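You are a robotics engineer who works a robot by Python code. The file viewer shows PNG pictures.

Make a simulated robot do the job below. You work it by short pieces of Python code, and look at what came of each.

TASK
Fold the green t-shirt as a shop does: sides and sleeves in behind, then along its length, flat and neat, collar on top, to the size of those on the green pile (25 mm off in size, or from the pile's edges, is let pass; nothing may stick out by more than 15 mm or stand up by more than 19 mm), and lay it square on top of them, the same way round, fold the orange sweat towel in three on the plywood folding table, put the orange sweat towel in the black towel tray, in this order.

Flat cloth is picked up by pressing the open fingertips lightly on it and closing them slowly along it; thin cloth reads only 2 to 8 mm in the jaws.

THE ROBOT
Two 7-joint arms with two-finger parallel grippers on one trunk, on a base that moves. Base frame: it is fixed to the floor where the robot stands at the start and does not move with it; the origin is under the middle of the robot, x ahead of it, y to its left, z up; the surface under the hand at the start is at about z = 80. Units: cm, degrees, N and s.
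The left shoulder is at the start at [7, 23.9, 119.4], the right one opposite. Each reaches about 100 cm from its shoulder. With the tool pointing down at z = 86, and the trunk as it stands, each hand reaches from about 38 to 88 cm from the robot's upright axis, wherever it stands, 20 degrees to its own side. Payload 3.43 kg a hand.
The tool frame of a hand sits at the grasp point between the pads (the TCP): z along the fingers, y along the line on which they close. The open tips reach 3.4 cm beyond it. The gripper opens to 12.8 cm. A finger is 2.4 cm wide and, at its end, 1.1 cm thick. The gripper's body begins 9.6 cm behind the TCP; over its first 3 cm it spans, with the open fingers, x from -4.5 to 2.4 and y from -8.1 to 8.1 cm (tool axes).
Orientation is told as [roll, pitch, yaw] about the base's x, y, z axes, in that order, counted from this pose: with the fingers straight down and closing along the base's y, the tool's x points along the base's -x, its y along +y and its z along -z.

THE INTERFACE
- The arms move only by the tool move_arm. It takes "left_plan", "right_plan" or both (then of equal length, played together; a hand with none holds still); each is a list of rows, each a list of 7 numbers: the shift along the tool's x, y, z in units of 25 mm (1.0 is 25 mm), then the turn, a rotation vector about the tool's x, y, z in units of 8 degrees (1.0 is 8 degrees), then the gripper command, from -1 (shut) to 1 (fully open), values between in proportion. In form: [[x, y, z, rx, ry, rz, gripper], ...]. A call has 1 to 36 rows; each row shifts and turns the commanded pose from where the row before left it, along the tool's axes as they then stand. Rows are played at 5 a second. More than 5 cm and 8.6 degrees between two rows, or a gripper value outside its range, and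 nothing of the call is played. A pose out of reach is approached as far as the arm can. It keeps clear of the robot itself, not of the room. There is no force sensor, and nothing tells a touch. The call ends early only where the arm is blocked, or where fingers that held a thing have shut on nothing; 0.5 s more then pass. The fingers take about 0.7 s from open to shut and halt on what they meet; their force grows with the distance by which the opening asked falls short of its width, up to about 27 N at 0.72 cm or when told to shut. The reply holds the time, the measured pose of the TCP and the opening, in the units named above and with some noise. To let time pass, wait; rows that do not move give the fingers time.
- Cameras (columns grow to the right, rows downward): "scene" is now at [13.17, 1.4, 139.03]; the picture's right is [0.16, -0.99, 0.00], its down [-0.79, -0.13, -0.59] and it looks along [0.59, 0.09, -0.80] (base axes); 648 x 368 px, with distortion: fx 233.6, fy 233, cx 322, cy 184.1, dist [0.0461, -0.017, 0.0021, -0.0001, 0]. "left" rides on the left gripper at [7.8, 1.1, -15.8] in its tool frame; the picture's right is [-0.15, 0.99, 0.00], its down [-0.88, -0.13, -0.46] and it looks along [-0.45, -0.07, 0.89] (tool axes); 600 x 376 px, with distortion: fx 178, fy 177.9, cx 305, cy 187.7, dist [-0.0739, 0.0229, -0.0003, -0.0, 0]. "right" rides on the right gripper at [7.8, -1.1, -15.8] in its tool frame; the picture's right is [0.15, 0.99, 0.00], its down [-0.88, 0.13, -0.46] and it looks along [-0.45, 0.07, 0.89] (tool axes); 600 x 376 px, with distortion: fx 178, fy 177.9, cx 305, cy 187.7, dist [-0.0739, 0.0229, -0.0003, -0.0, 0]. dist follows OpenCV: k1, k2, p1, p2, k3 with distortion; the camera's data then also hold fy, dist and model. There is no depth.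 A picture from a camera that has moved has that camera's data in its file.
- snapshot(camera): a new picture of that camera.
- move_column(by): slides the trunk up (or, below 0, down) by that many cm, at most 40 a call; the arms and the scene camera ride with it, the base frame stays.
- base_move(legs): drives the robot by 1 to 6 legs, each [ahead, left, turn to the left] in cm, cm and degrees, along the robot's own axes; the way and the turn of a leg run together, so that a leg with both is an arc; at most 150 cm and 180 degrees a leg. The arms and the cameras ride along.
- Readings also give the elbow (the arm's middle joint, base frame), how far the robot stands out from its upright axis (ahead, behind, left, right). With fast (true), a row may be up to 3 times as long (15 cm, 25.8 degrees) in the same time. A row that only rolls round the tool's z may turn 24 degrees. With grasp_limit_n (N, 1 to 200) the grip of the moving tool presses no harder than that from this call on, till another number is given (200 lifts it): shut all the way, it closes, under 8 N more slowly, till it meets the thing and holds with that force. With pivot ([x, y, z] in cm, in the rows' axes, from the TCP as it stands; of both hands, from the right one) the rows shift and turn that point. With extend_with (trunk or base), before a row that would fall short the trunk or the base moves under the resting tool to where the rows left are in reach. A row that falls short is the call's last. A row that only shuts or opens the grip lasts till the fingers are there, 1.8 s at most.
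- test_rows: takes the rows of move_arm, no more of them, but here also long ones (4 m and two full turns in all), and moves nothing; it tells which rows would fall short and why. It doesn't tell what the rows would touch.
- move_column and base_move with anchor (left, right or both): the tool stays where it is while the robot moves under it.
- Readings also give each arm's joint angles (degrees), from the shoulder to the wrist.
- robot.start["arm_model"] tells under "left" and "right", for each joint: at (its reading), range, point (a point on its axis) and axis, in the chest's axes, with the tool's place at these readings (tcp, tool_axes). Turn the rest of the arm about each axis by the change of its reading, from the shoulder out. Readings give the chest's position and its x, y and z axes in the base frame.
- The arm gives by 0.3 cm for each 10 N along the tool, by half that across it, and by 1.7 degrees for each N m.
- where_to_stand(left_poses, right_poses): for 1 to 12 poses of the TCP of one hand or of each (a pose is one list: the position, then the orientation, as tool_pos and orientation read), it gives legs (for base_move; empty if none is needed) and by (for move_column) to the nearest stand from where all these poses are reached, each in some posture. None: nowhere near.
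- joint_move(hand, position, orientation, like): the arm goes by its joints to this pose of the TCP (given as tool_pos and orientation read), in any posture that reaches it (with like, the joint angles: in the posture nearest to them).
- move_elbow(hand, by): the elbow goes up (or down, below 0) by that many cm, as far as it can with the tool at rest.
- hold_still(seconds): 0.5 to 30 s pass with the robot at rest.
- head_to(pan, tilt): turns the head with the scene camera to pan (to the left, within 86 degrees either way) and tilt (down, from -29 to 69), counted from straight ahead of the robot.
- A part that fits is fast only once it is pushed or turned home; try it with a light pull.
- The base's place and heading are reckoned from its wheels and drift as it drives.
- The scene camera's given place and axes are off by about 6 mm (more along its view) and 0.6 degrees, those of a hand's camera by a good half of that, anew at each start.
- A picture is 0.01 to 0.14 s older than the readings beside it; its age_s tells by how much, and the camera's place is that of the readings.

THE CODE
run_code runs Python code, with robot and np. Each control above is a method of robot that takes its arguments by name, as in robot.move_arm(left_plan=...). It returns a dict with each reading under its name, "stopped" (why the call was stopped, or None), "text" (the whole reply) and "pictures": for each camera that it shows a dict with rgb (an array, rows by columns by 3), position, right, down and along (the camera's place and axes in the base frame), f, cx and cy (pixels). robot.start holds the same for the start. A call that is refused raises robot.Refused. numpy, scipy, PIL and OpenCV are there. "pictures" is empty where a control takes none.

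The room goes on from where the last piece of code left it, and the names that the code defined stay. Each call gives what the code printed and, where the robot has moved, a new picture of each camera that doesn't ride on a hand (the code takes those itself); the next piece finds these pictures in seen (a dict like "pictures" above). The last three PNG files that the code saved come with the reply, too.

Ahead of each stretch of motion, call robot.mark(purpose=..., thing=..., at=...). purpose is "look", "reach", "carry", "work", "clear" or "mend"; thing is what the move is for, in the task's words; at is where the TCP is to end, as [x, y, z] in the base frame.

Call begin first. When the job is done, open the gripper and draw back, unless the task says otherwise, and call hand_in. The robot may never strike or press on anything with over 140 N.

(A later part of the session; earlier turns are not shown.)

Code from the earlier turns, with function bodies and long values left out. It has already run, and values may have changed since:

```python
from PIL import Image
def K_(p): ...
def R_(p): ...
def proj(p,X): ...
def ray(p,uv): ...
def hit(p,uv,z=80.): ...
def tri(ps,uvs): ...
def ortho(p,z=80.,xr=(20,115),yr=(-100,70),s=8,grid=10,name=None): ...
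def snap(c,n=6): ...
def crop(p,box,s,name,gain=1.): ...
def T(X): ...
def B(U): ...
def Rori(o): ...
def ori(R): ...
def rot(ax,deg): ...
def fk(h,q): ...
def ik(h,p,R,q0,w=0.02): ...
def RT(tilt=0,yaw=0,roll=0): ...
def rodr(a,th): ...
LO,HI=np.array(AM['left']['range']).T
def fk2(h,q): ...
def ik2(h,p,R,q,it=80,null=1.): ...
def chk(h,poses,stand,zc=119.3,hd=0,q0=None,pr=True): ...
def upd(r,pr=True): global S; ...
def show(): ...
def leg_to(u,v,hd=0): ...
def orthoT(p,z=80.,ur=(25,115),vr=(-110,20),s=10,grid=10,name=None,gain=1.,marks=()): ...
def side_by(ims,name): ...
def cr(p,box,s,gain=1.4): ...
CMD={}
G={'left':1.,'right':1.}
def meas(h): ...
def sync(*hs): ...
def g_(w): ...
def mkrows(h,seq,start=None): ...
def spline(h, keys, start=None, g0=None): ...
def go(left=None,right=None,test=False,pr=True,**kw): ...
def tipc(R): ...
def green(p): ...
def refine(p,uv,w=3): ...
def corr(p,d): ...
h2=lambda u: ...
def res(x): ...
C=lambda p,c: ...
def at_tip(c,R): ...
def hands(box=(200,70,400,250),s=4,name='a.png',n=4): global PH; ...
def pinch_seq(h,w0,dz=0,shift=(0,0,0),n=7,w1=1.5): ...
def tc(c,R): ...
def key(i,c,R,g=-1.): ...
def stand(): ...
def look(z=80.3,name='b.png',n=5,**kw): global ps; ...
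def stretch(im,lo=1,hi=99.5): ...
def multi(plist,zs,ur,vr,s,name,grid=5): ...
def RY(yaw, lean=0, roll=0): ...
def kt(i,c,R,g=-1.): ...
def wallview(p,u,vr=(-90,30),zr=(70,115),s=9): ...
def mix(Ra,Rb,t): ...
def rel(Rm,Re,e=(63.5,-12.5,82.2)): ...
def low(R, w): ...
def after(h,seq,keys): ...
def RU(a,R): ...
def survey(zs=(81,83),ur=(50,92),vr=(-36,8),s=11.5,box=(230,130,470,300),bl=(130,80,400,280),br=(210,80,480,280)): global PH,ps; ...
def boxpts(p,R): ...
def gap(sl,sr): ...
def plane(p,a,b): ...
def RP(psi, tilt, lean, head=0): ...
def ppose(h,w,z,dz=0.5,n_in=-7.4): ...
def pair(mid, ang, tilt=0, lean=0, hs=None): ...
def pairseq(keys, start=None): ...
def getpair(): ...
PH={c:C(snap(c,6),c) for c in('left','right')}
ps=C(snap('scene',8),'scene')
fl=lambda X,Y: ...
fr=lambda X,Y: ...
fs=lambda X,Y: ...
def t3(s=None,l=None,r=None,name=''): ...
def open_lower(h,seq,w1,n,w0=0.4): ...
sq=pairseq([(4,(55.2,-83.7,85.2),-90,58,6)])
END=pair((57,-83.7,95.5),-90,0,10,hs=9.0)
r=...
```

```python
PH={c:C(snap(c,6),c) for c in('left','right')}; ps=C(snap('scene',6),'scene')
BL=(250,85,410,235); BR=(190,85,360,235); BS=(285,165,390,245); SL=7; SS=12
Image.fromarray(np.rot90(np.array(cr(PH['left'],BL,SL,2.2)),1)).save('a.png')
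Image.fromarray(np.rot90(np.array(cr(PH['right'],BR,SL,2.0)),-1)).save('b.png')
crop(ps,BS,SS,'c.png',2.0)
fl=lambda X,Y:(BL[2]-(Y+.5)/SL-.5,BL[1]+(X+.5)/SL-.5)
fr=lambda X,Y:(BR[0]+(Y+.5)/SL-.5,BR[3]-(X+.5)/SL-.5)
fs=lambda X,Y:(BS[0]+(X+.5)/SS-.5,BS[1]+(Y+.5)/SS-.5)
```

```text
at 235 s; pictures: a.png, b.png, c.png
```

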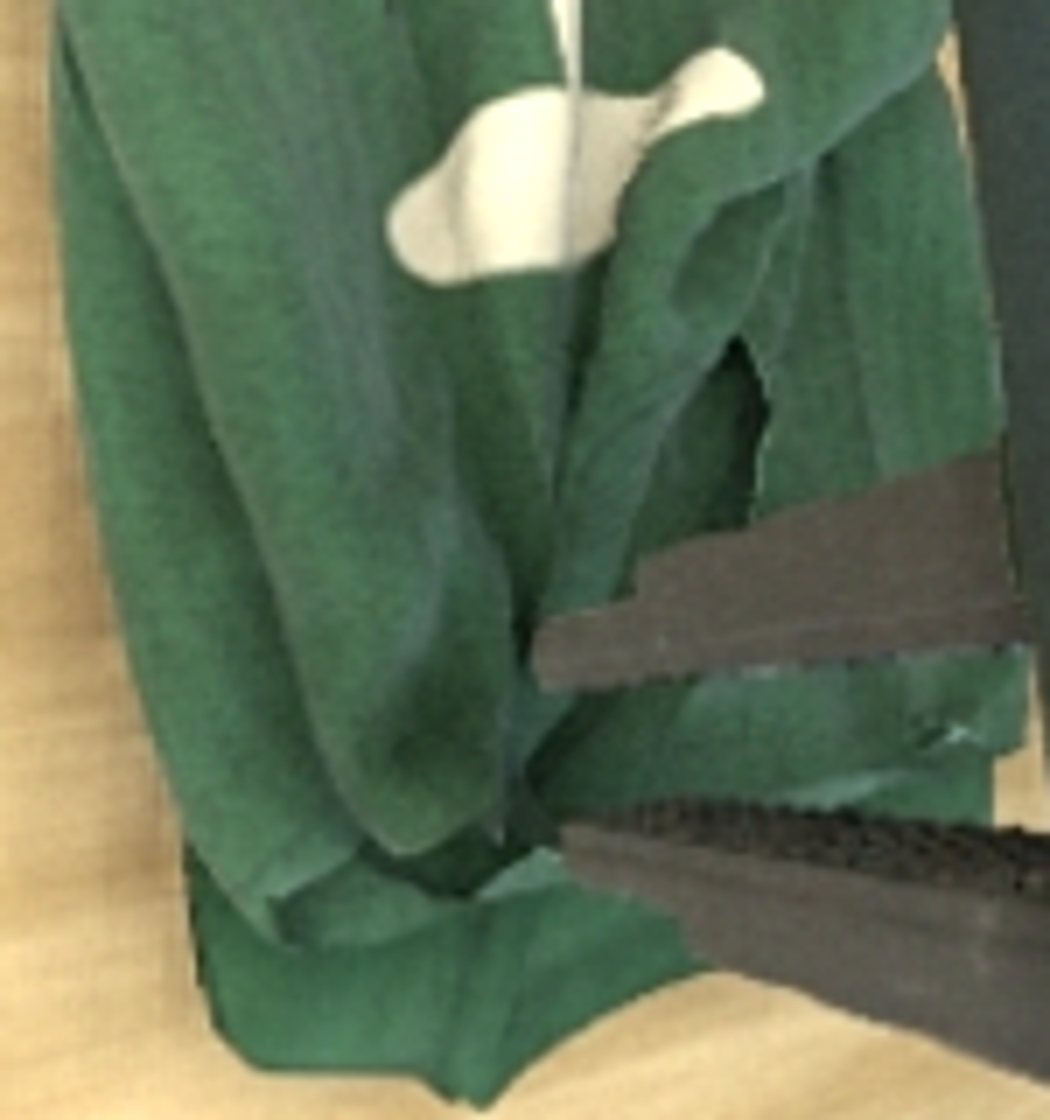

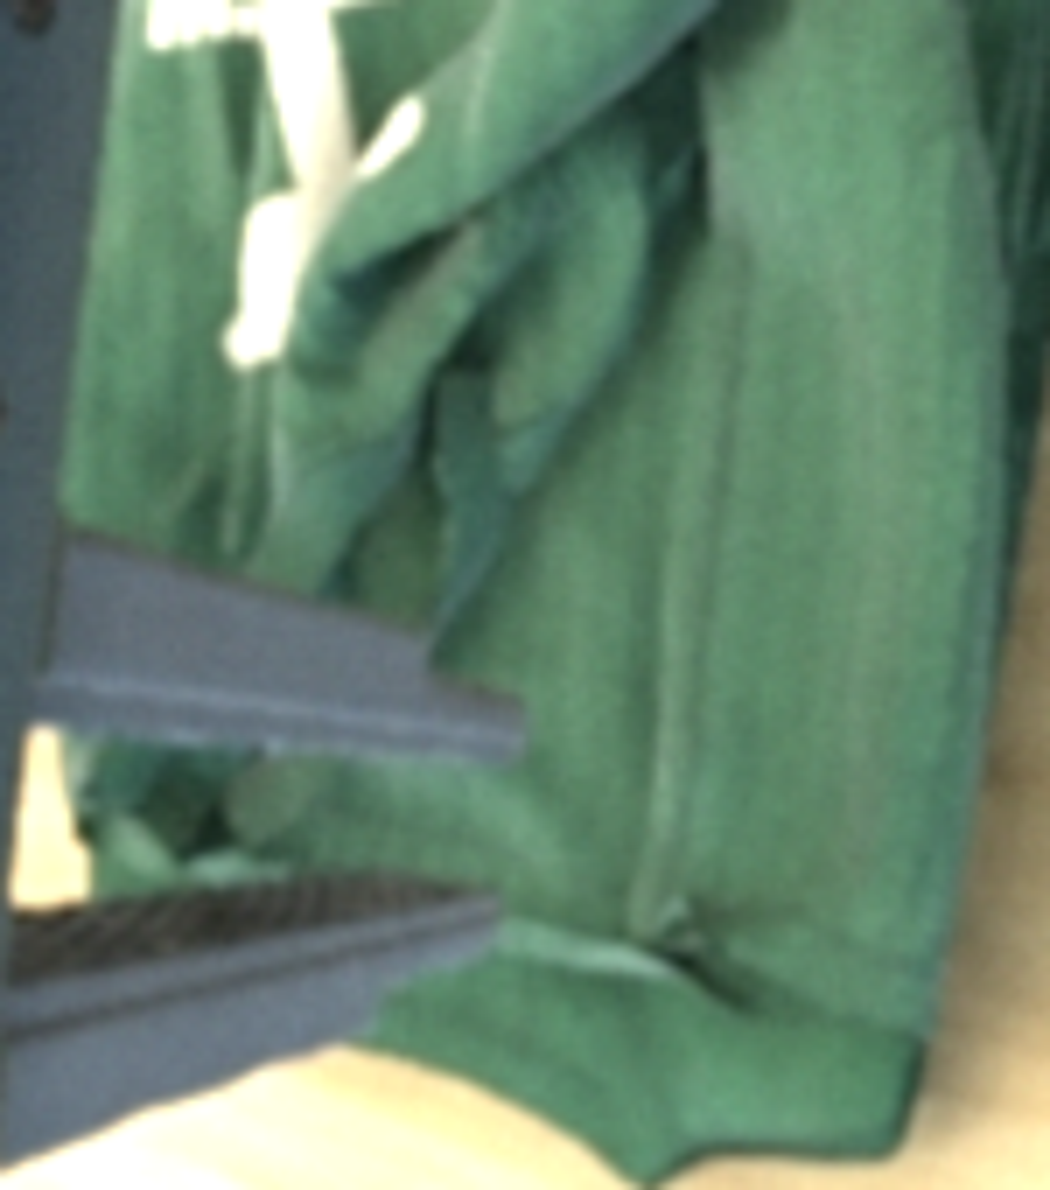

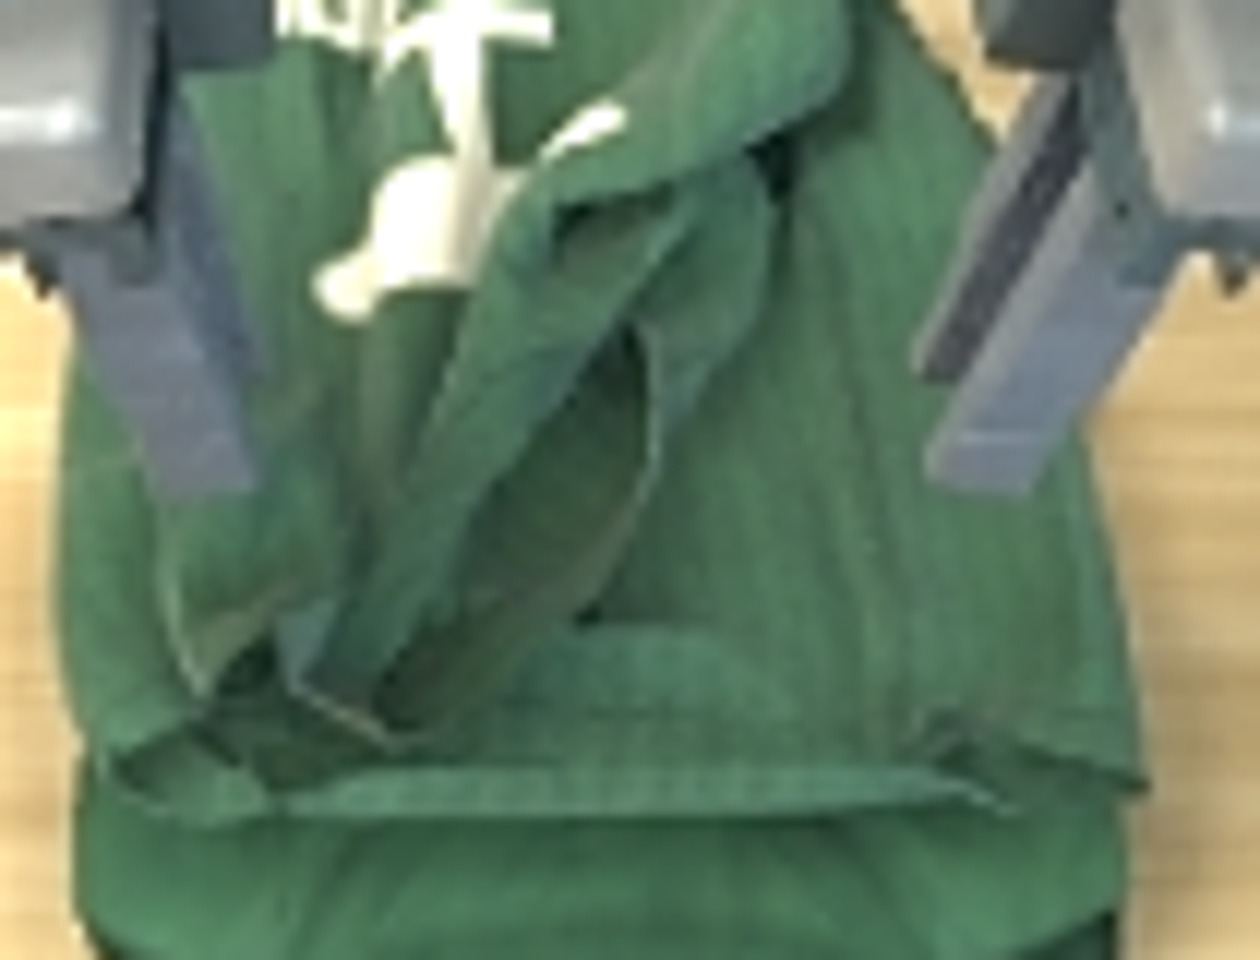

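```python
t3((205,695),(400,855),None,'L shoulder corner')
t3((295,685),(500,835),None,'L collar a')
t3((385,715),(528,775),None,'L collar b')
t3((105,765),(268,900),None,'hem L corner')
t3((630,325),(738,340),(440,375),'neck R end')
t3((760,190),(810,170),(640,150),'R shoulder bulge')
t3((960,735),(960,735),(680,915),'hem R pinch')
t3((1150,790),(1030,745),(920,1040),'hem R corner')
t3((655,470),(758,470),None,'back neck')
t3((680,410),None,(520,490),'R collar pt')
t3((620,115),(760,90),(418,105),'print R')
t3((320,285),(388,225),(228,345),'print L')
t3((545,215),(675,295),(320,290),'crease')
t3((330,785),(545,855),(200,868),'hem edge L')
t3((700,200),(790,185),(500,220),'front sh')
t3((850,60),(940,55),None,'ridge R')
crop(ps,(280,140,390,265),9,'c.png',1.8)
Image.fromarray(np.rot90(np.array(cr(PH['left'],(240,60,490,240),4.5,2.0)),1)).save('a.png')
Image.fromarray(np.rot90(np.array(cr(PH['right'],(110,60,370,240),4.5,1.8)),-1)).save('b.png')
```

```text
L shoulder corner [ 54.7 -74.1  86.6] [[0.0, -0.0], [-0.1, -0.1]]
L collar a [ 54.7 -76.5  87. ] [[-0.0, 0.0], [0.0, -0.0]]
L collar b [ 55.7 -78.8  84.1] [[0.3, -0.2], [-0.5, -0.5]]
hem L corner [ 54.  -71.6  84.4] [[0.5, -0.3], [-0.7, -0.9]]
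neck R end [ 66.7 -85.5  87. ] [[-0.1, -0.3], [1.2, 0.0], [2.0, -0.4]]
R shoulder bulge [ 72.1 -89.7  86.4] [[-0.0, 0.3], [1.2, 0.3], [1.1, -0.0]]
hem R pinch [ 54.6 -93.4  85.8] [[-0.8, -1.3], [-0.1, -0.6], [2.6, -1.6]]
hem R corner [ 53.3 -98.5  84.6] [[-0.5, -0.3], [-0.8, 0.1], [-0.4, -1.2]]
back neck [ 62.9 -86.4  85.6] [[0.6, -1.0], [-1.5, -1.2]]
R collar pt [ 64.7 -87.1  85.3] [[0.2, 0.3], [-0.5, 0.4]]
print R [ 72.5 -85.4  89.3] [[0.1, 0.1], [1.5, 0.2], [1.5, -0.1]]
print L [ 69.1 -76.6  85.6] [[-0.3, 0.1], [-0.9, 0.5], [-0.8, -0.1]]
crease [ 68.1 -82.9  88.9] [[-0.8, 1.9], [7.1, 2.8], [3.6, 0.1]]
hem edge L [ 53.3 -77.9  85.3] [[1.7, -1.4], [-3.1, -2.6], [-0.5, 0.0]]
front sh [ 70.4 -87.4  88. ] [[-0.9, 0.0], [-0.6, 0.9], [-0.7, -1.1]]
ridge R [ 74.4 -92.2  89.6] [[-0.1, 0.3], [0.5, 0.3]]
at 235 s; pictures: c.png, a.png, b.png
```

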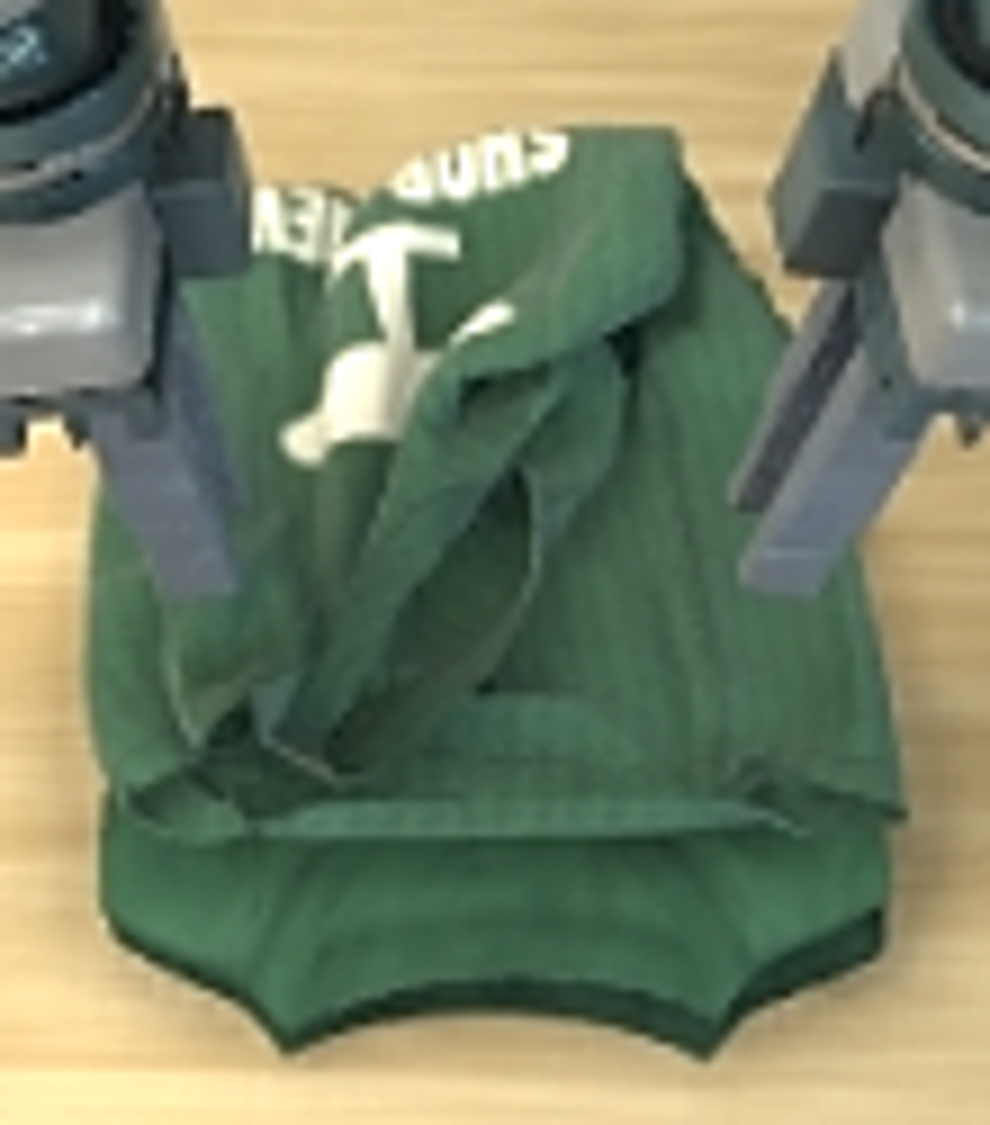

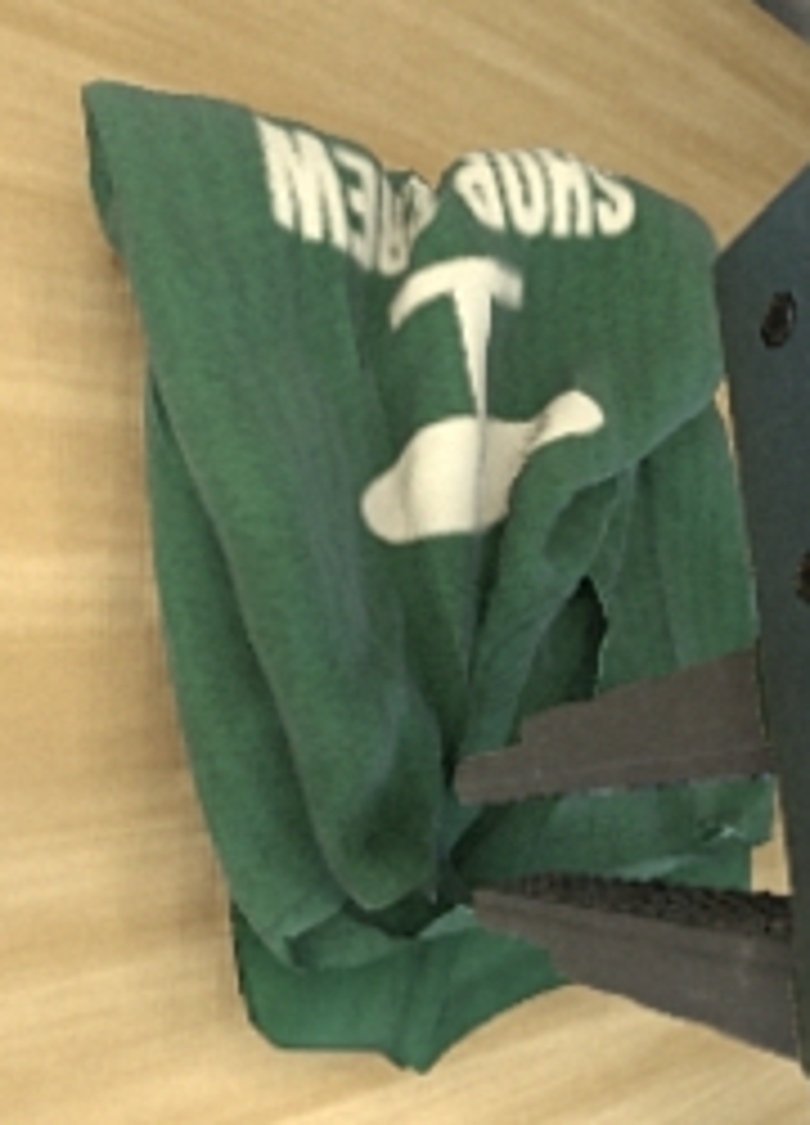

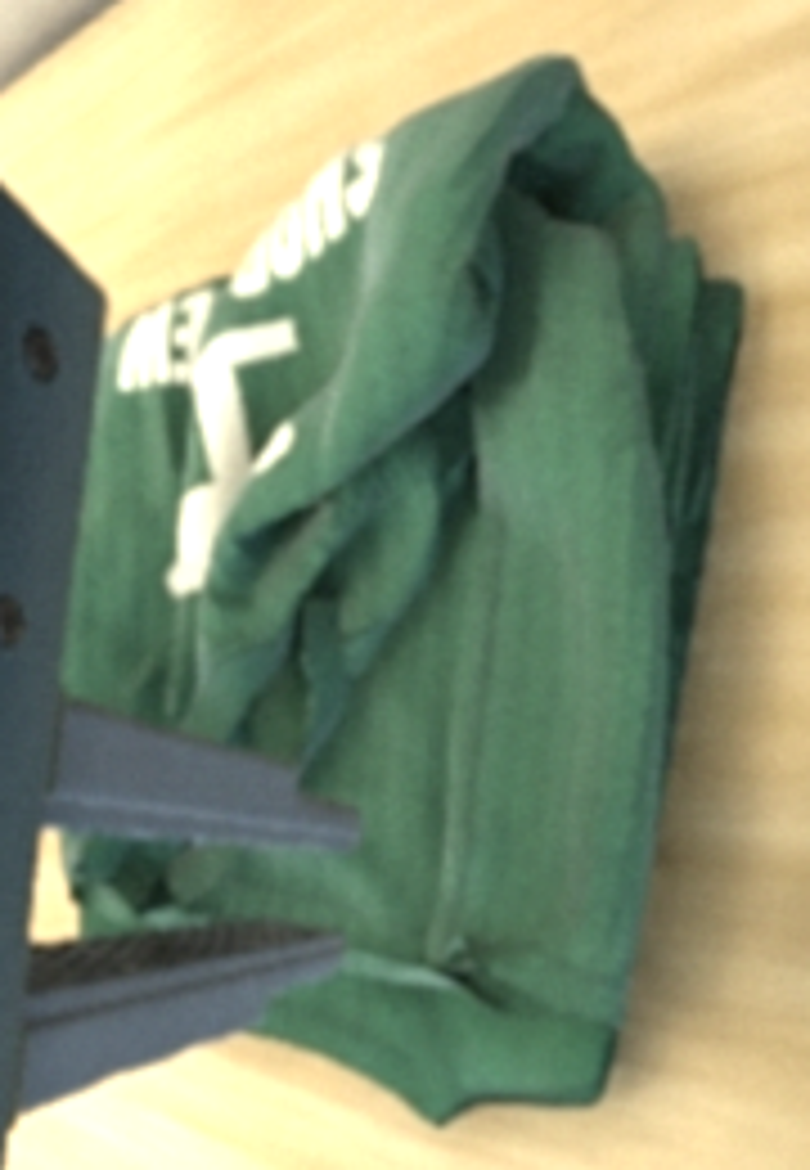

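```python
def RP(h,ang,tilt=0,lean=0):
    t=np.array([np.cos(np.radians(ang)),np.sin(np.radians(ang)),0]); return rot(t,tilt)@RY(ang if h=='left' else ang-180,lean)
def fkey(F,R,w,dirn):
    # pose with one finger's pad tip at F; the other finger lies toward dirn
    n=R[:,1]*np.sign(R[:,1]@np.array(dirn,float)); return (tc(np.array(F,float)+n*w/2,R),R,g_(w))
F=np.array([62.0,-88.8,83.4]); dn=[-1,0,0]
sr=spline('right',[(4,)+fkey(F+[0,0,4.5],RP('right',-103,-7,2),2,dn),(8,)+fkey(F,RP('right',-105,-8),2,dn)])
sr+=[sr[-1]]
for w in np.linspace(2,10.6,8)[1:]:
    sr.append(fkey(F,RP('right',-105,-np.degrees(np.arcsin(0.45/(w+1.1)))),w,dn))
sr+=[sr[-1]]
p,R,g=sr[-1]
sr+=after('right',sr,[(4,p+[0,0,4.5],mix(R,RP('right',-38,28),0.08),g),key(17,(66.3,-89.0,91.8),RP('right',-38,28),g_(4.6))])
sl=spline('left',[key(16,(55.5,-70,94),RY(-5,12,-18),g_(4)),key(len(sr),(55.5,-72.5,91),RY(0,15,-20),g_(4))])
print(len(sr),gap(sl,sr))
r=go(left=sl,right=sr,test=True)
```

```text
34 [12.1, 10.1, 8.5, 7.9, 8.2, 8.8, 9.4, 9.6, 9.6, 9.2, 9.3, 9.7, 9.8, 9.9, 9.7, 9.6, 9.5, 9.0, 8.5, 8.3, 8.4, 8.8, 9.5, 10.0, 10.3, 10.7, 11.0, 11.4, 11.6, 11.8, 11.9, 12.0, 12.2, 12.3]
left_plan 34 max step 0.5 cm 7.1 deg
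right_plan 34 max step 3.0 cm 6.8 deg
every row is in reach
at 235 s; pictures: scene
```

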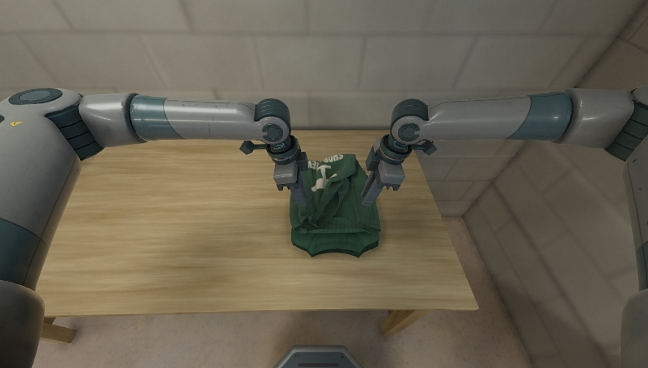

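```python
robot.mark(purpose='mend',thing='green t-shirt: stroke the turned hem flat',at=B(sr[8][0]).tolist())
sl1=spline('left',[key(9,(55.5,-70.5,94.5),mix(CMD['left'][1],RY(0,15,-20),0.5),g_(3))])
r=go(left=sl1,right=sr[:9])
```

```text
left T [ 55.16 -69.45  97.67] oriT [ -9.  -16.6 -45.5] w 3.02 q [80.4, 41.5, -93.0, 121.2, 76.5, -67.0, 34.4] elb [ 44. -30. 123.]
right T [ 61.45 -88.64  86.93] oriT [ 7.9 -0.1 75. ] w 1.95 q [83.3, 23.2, -109.3, 90.2, 91.4, -69.1, -8.9] elb [  50. -117.  124.]
t 238.2 base T [  2.9 -79.1] hd -0.4 chest z 129.25 head [0.0, 50.0]
left meas-cmd [-0.04  0.   -0.05]
right meas-cmd [-0.05  0.03  0.02]
at 238 s; pictures: scene
```

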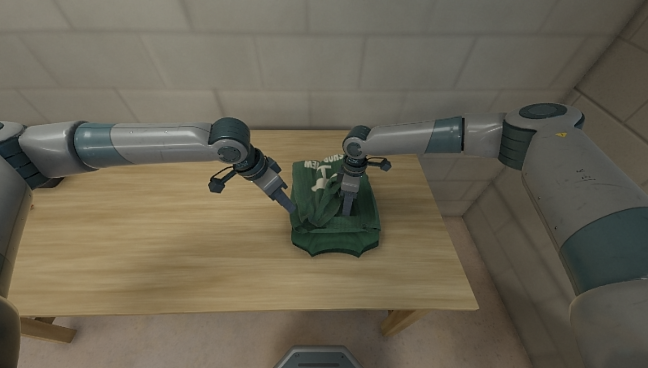

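```python
F=np.array([62.0,-88.8,83.05])
r=go(right=[fkey(F,RP('right',-105,-8),2,dn)]*2)
PH['right']=C(snap('right',3),'right'); PH['left']=C(snap('left',3),'left')
side_by([np.rot90(np.array(cr(PH['left'],(200,40,460,260),3.5,2.0)),0),np.rot90(np.array(cr(PH['right'],(170,40,430,260),3.5,1.8)),0)],'a.png')
```

```text
left T [ 55.16 -69.46  97.67] oriT [ -9.  -16.6 -45.5] w 3.02 q [80.4, 41.4, -93.0, 121.2, 76.5, -67.0, 34.3] elb [ 44. -30. 123.]
right T [ 61.45 -88.7   86.61] oriT [ 7.9 -0.1 75. ] w 1.95 q [83.0, 23.1, -109.3, 89.9, 91.2, -68.9, -9.0] elb [  50. -117.  123.]
t 239.0 base T [  2.9 -79.1] hd -0.4 chest z 129.25 head [0.0, 50.0]
right meas-cmd [-0.05 -0.04  0.05]
at 239 s; pictures: scene, a.png
```

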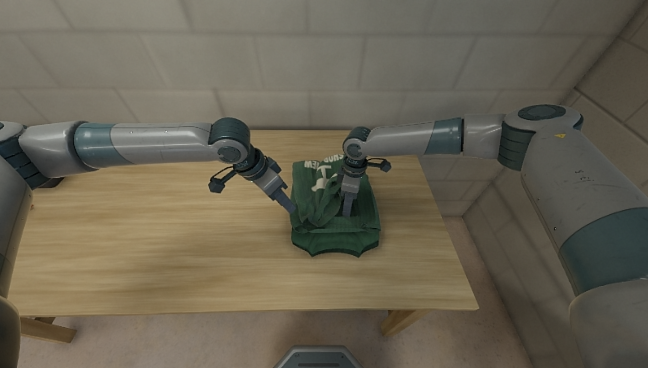

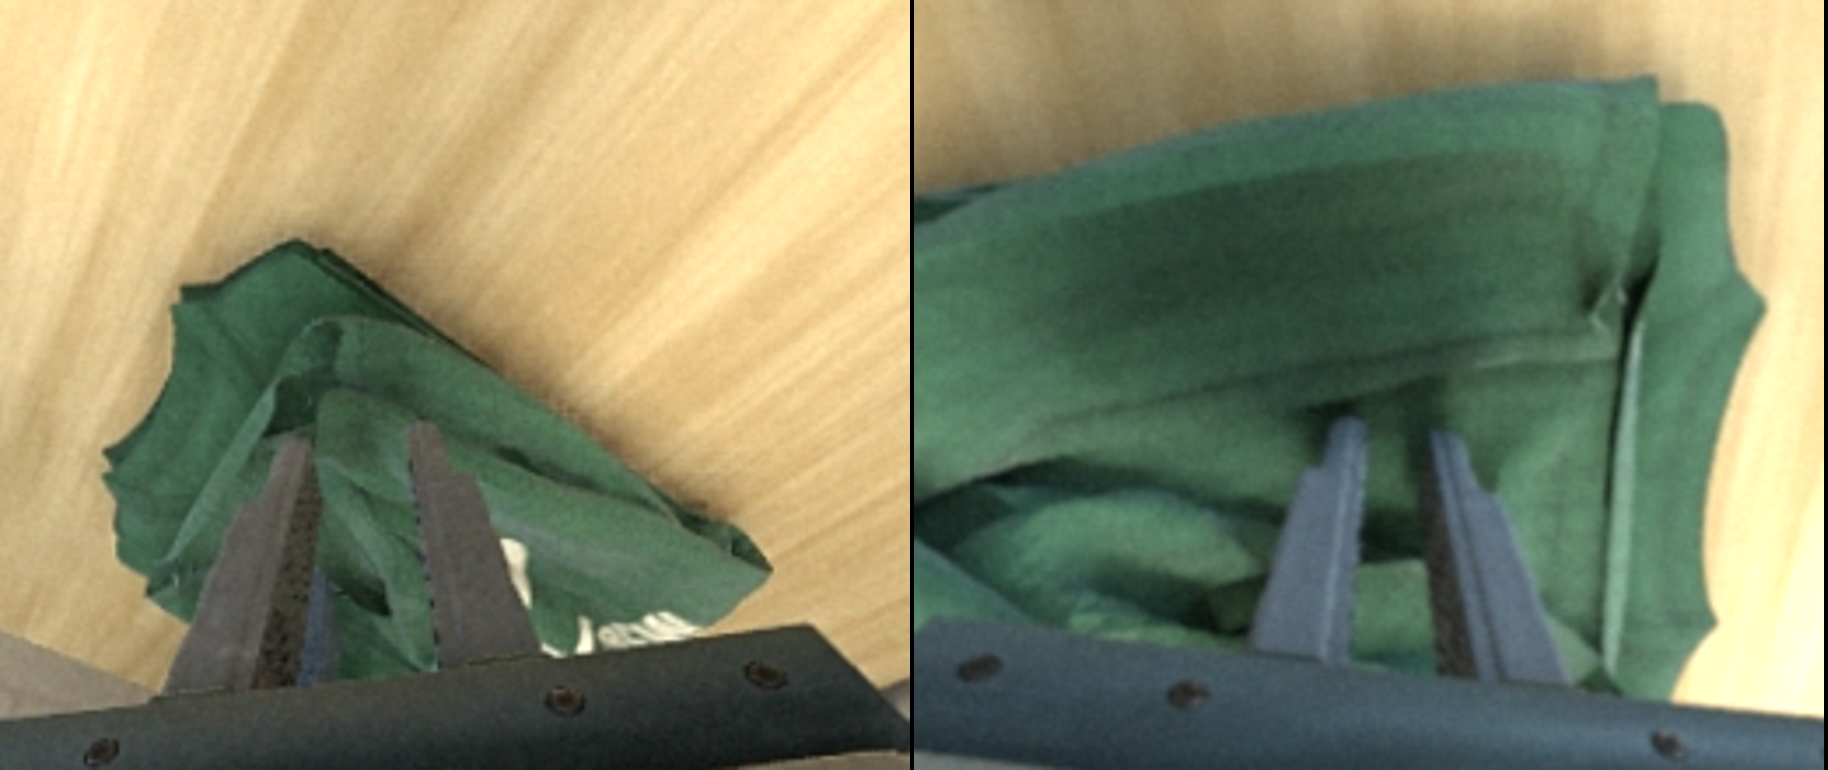

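```python
F=np.array([62.0,-88.8,82.75])
sr=[fkey(F,RP('right',-105,-9),2,dn)]
for w in np.linspace(2,10.2,8)[1:]:
    sr.append(fkey(F,RP('right',-105,-np.degrees(np.arcsin(0.65/(w+1.1)))),w,dn))
sl=spline('left',[key(len(sr),(55.5,-71.5,92),RY(-4,14,-19),g_(4))])
r=go(left=sl,right=sr)
PH['right']=C(snap('right',3),'right'); PH['left']=C(snap('left',3),'left')
side_by([np.array(cr(PH['left'],(200,40,460,260),3.5,2.0)),np.array(cr(PH['right'],(170,40,430,260),3.5,1.8))],'a.png')
```

```text
left T [ 54.78 -70.42  95.07] oriT [-19.  -14.   -3.9] w 4.03 q [72.3, 41.9, -89.8, 125.1, 61.8, -67.0, 79.8] elb [ 43. -29. 119.]
right T [ 57.27 -87.58  86.45] oriT [ 3.2 -0.1 74.9] w 10.25 q [83.9, 23.6, -112.1, 101.2, 82.2, -66.8, 4.4] elb [  50. -118.  124.]
t 241.4 base T [  2.9 -79.1] hd -0.4 chest z 129.35 head [0.0, 50.0]
left meas-cmd [-0.02 -0.08 -0.05]
right meas-cmd [-0.   -0.04  0.01]
at 243 s; pictures: scene, a.png
```

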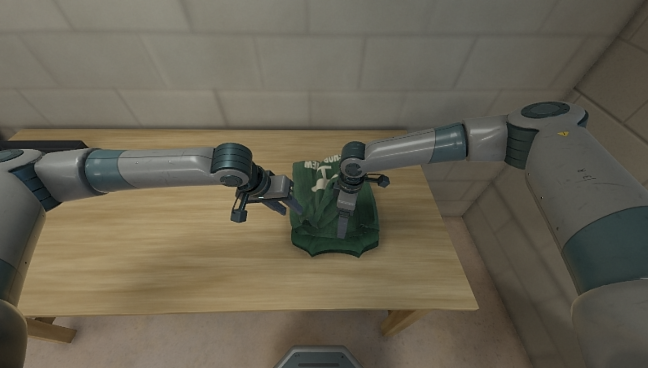

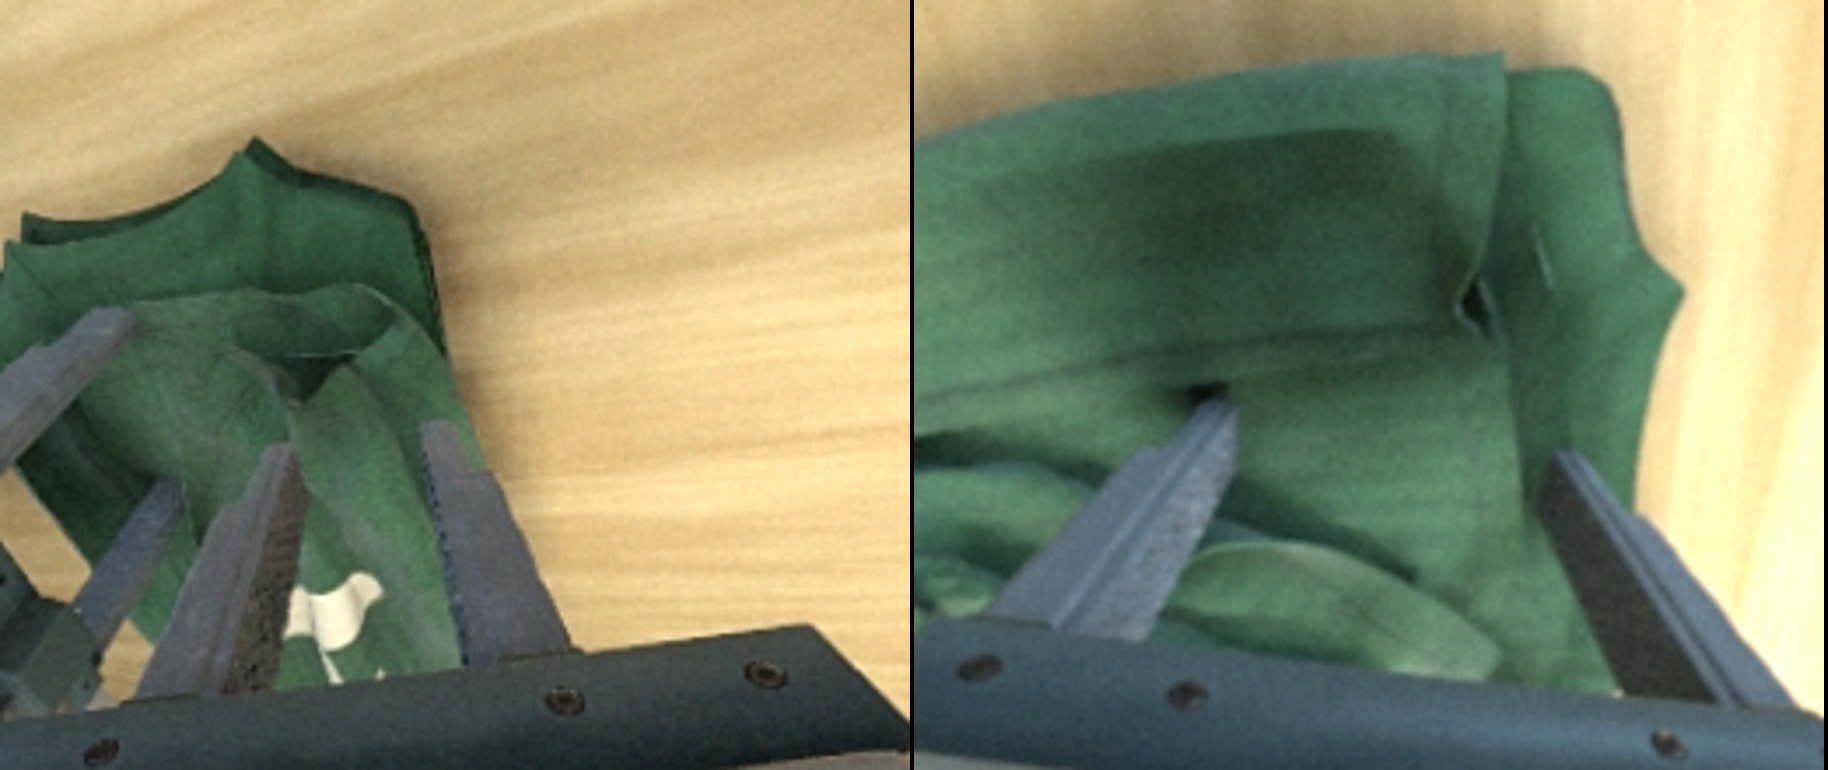

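```python
ps=C(snap('scene',6),'scene')
BS=(285,190,390,265); SS=12
crop(ps,BS,SS,'c.png',2.0)
Image.fromarray(np.rot90(np.array(cr(PH['left'],(190,60,350,220),7,2.2)),2)).save('a.png')
fl0=lambda X,Y:(200+(X+.5)/3.5-.5,40+(Y+.5)/3.5-.5); fr0=lambda X,Y:(170+(X-914+.5)/3.5-.5,40+(Y+.5)/3.5-.5)
X,e=tri([PH['left'],PH['right']],[np.array(fl0(8,243)),np.array(fr0(1686,293))]); print(T(X).round(2),e)
print([T(p['position']).round(1) for p in (ps,PH['left'],PH['right'])])
```

```text
[ 47.2  -91.54  82.11] [array([-0.2, -0.2]), array([-0.3,  0.2])]
[array([ 17.2, -79.4, 149.5]), array([ 44.1, -63.3, 107.2]), array([ 57.4, -95.5, 101.9])]
at 243 s; pictures: c.png, a.png
```

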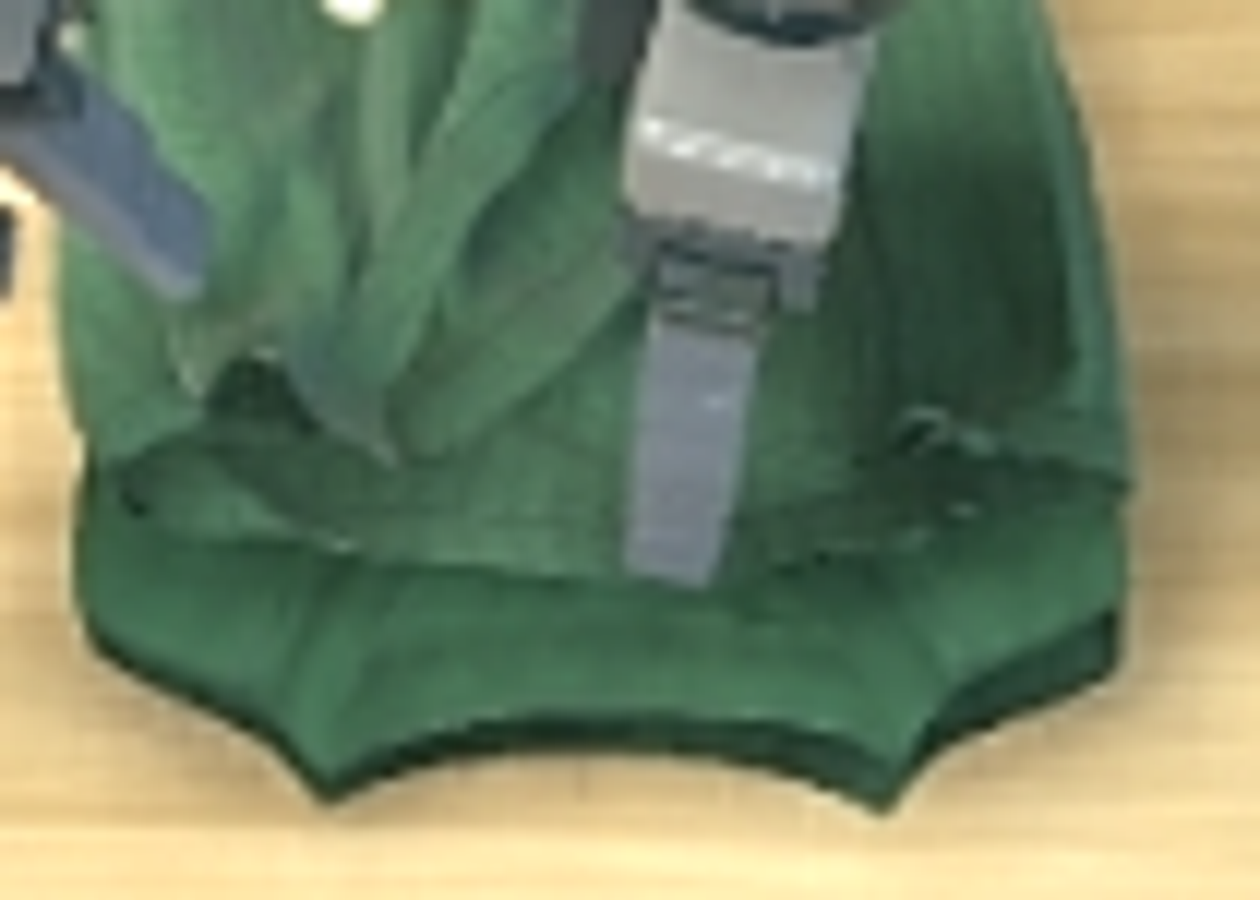

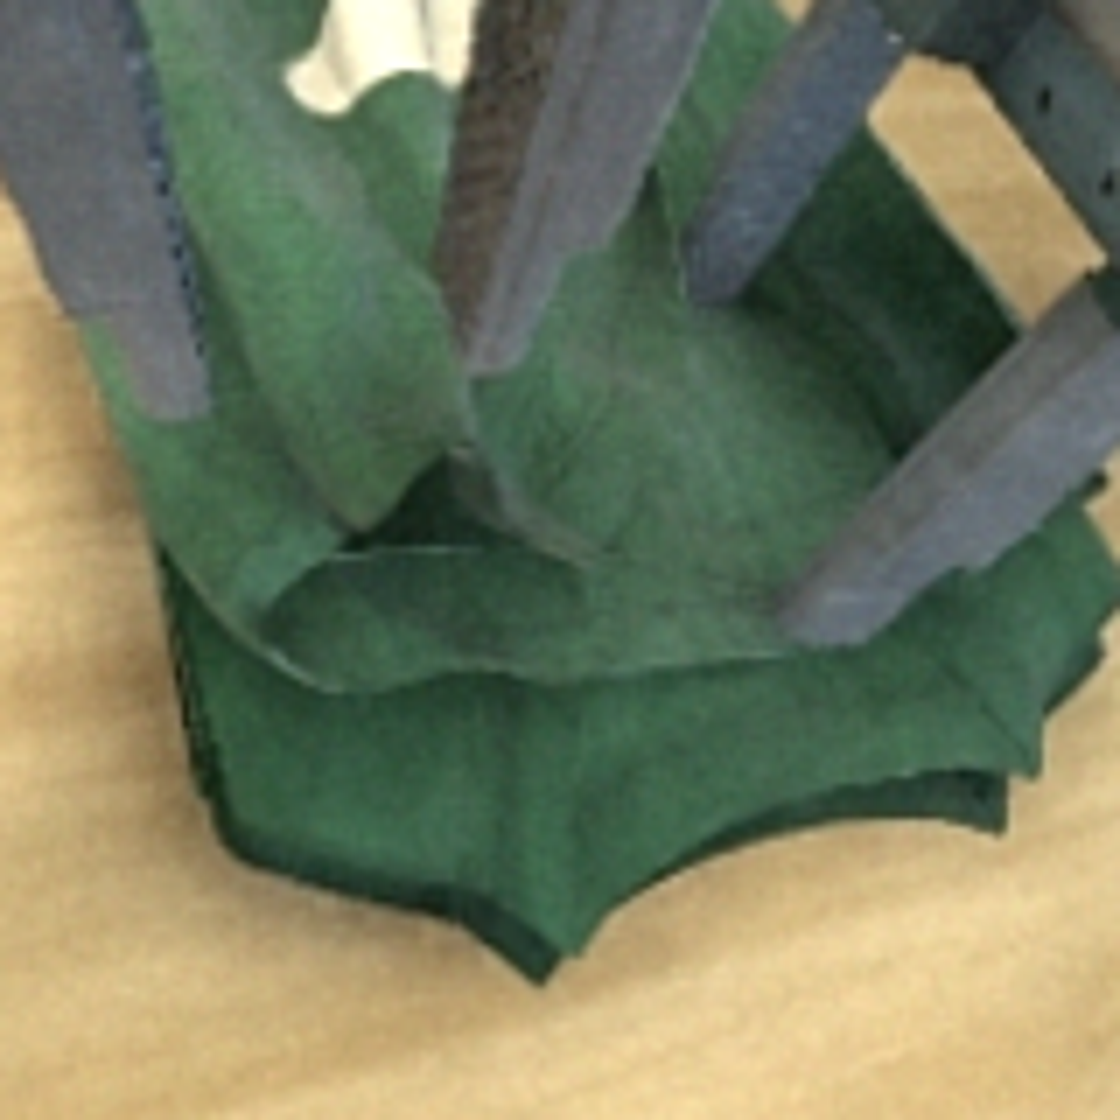

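```python
fl=lambda X,Y:(350-(X+.5)/7-.5,220-(Y+.5)/7-.5)
t3((200,395),(360,530),None,'L shoulder corner')
t3((268,355),(458,455),None,'seam top')
t3((395,465),(610,560),None,'collar pt')
t3((120,480),(262,620),None,'hem corner')
t3((210,450),(400,552),None,'flap hem')
t3((345,543),(540,682),None,'hem edge')
t3((330,770),(575,955),None,'pile top L collar')
t3((330,805),(543,987),None,'pile bottom L collar')
t3((885,775),(1035,778),None,'pile top R collar')
t3((325,10),(285,80),None,'print')
```

```text
L shoulder corner [ 54.7 -73.9  86.3] [[-0.1, 0.5], [-0.0, 1.1]]
seam top [ 55.1 -75.7  87.8] [[0.0, 0.1], [0.0, 0.1]]
collar pt [ 52.8 -79.   86.5] [[0.1, -0.3], [-0.0, -0.6]]
hem corner [ 53.5 -71.9  84.7] [[0.2, -0.5], [0.1, -1.3]]
flap hem [ 53.5 -74.3  86.5] [[0.2, -1.0], [-0.0, -2.3]]
hem edge [ 51.5 -77.7  84.4] [[-0.1, 0.4], [-0.1, 0.8]]
pile top L collar [ 46.7 -77.4  82. ] [[0.0, -0.0], [0.0, -0.1]]
pile bottom L collar [ 46.5 -77.3  80.3] [[-0.0, 0.0], [-0.0, 0.0]]
pile top R collar [ 46.9 -91.4  82. ] [[0.2, -0.9], [-0.1, -1.7]]
print [ 68.4 -76.7  85.7] [[-0.3, -0.7], [-0.6, -1.3]]
at 243 s; pictures: none, as the robot has not moved
```

```python
p,R=CMD['right']; g=G['right']
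sr=spline('right',[(4,p+[0,-0.5,4.8],mix(R,RP('right',-38,28),0.1),g),key(9,(61,-90,92.5),mix(R,RP('right',-38,28),0.58),g_(7)),key(15,(66.0,-89.4,91.5),RP('right',-38,28),g_(4.6))])
sl=spline('left',[key(15,(57.8,-72.6,90.0),RY(6,10,-24),g_(4))])
print(gap(sl,sr)); r=go(left=sl,right=sr,test=True)
if 'every row is in reach' in r['text']:
    robot.mark(purpose='mend',thing='green t-shirt: reach for both shoulders',at=B(sr[-1][0]).tolist())
    r=go(left=sl,right=sr)
    PH={c:C(snap(c,4),c) for c in('left','right')}; ps=C(snap('scene',5),'scene')
    BL=(215,120,395,260); BR=(215,100,395,260); BS=(285,150,390,245); SL=7; SS=12
    Image.fromarray(np.rot90(np.array(cr(PH['left'],BL,SL,2.2)),2)).save('a.png')
    Image.fromarray(np.rot90(np.array(cr(PH['right'],BR,SL,2.0)),-1)).save('b.png')
    crop(ps,BS,SS,'c.png',2.0)
    fl=lambda X,Y:(BL[2]-(X+.5)/SL-.5,BL[3]-(Y+.5)/SL-.5)
```

```text
[7.5, 7.3, 7.6, 8.3, 9.2, 10.6, 11.4, 11.7, 11.7, 11.5, 11.4, 11.4, 11.6, 11.7, 11.8]
left_plan 15 max step 0.3 cm 1.0 deg
right_plan 15 max step 1.5 cm 8.3 deg
every row is in reach
left T [ 57.07 -71.35  93.04] oriT [-23.8  -9.8   5.9] w 4.03 q [68.8, 40.9, -87.6, 119.4, 62.5, -63.3, 84.7] elb [ 42. -30. 117.]
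right T [ 65.02 -90.79  94.48] oriT [-2.80e+01 -1.00e-01  1.42e+02] w 4.62 q [90.9, 38.9, -113.7, 109.6, 68.8, -42.1, -62.3] elb [  45. -128.  129.]
t 246.8 base T [  2.9 -79.1] hd -0.4 chest z 129.27 head [0.0, 50.0]
left meas-cmd [-0.05 -0.06 -0.02]
right meas-cmd [ 0.01 -0.13 -0.02]
at 247 s; pictures: scene, a.png, b.png, c.png
```

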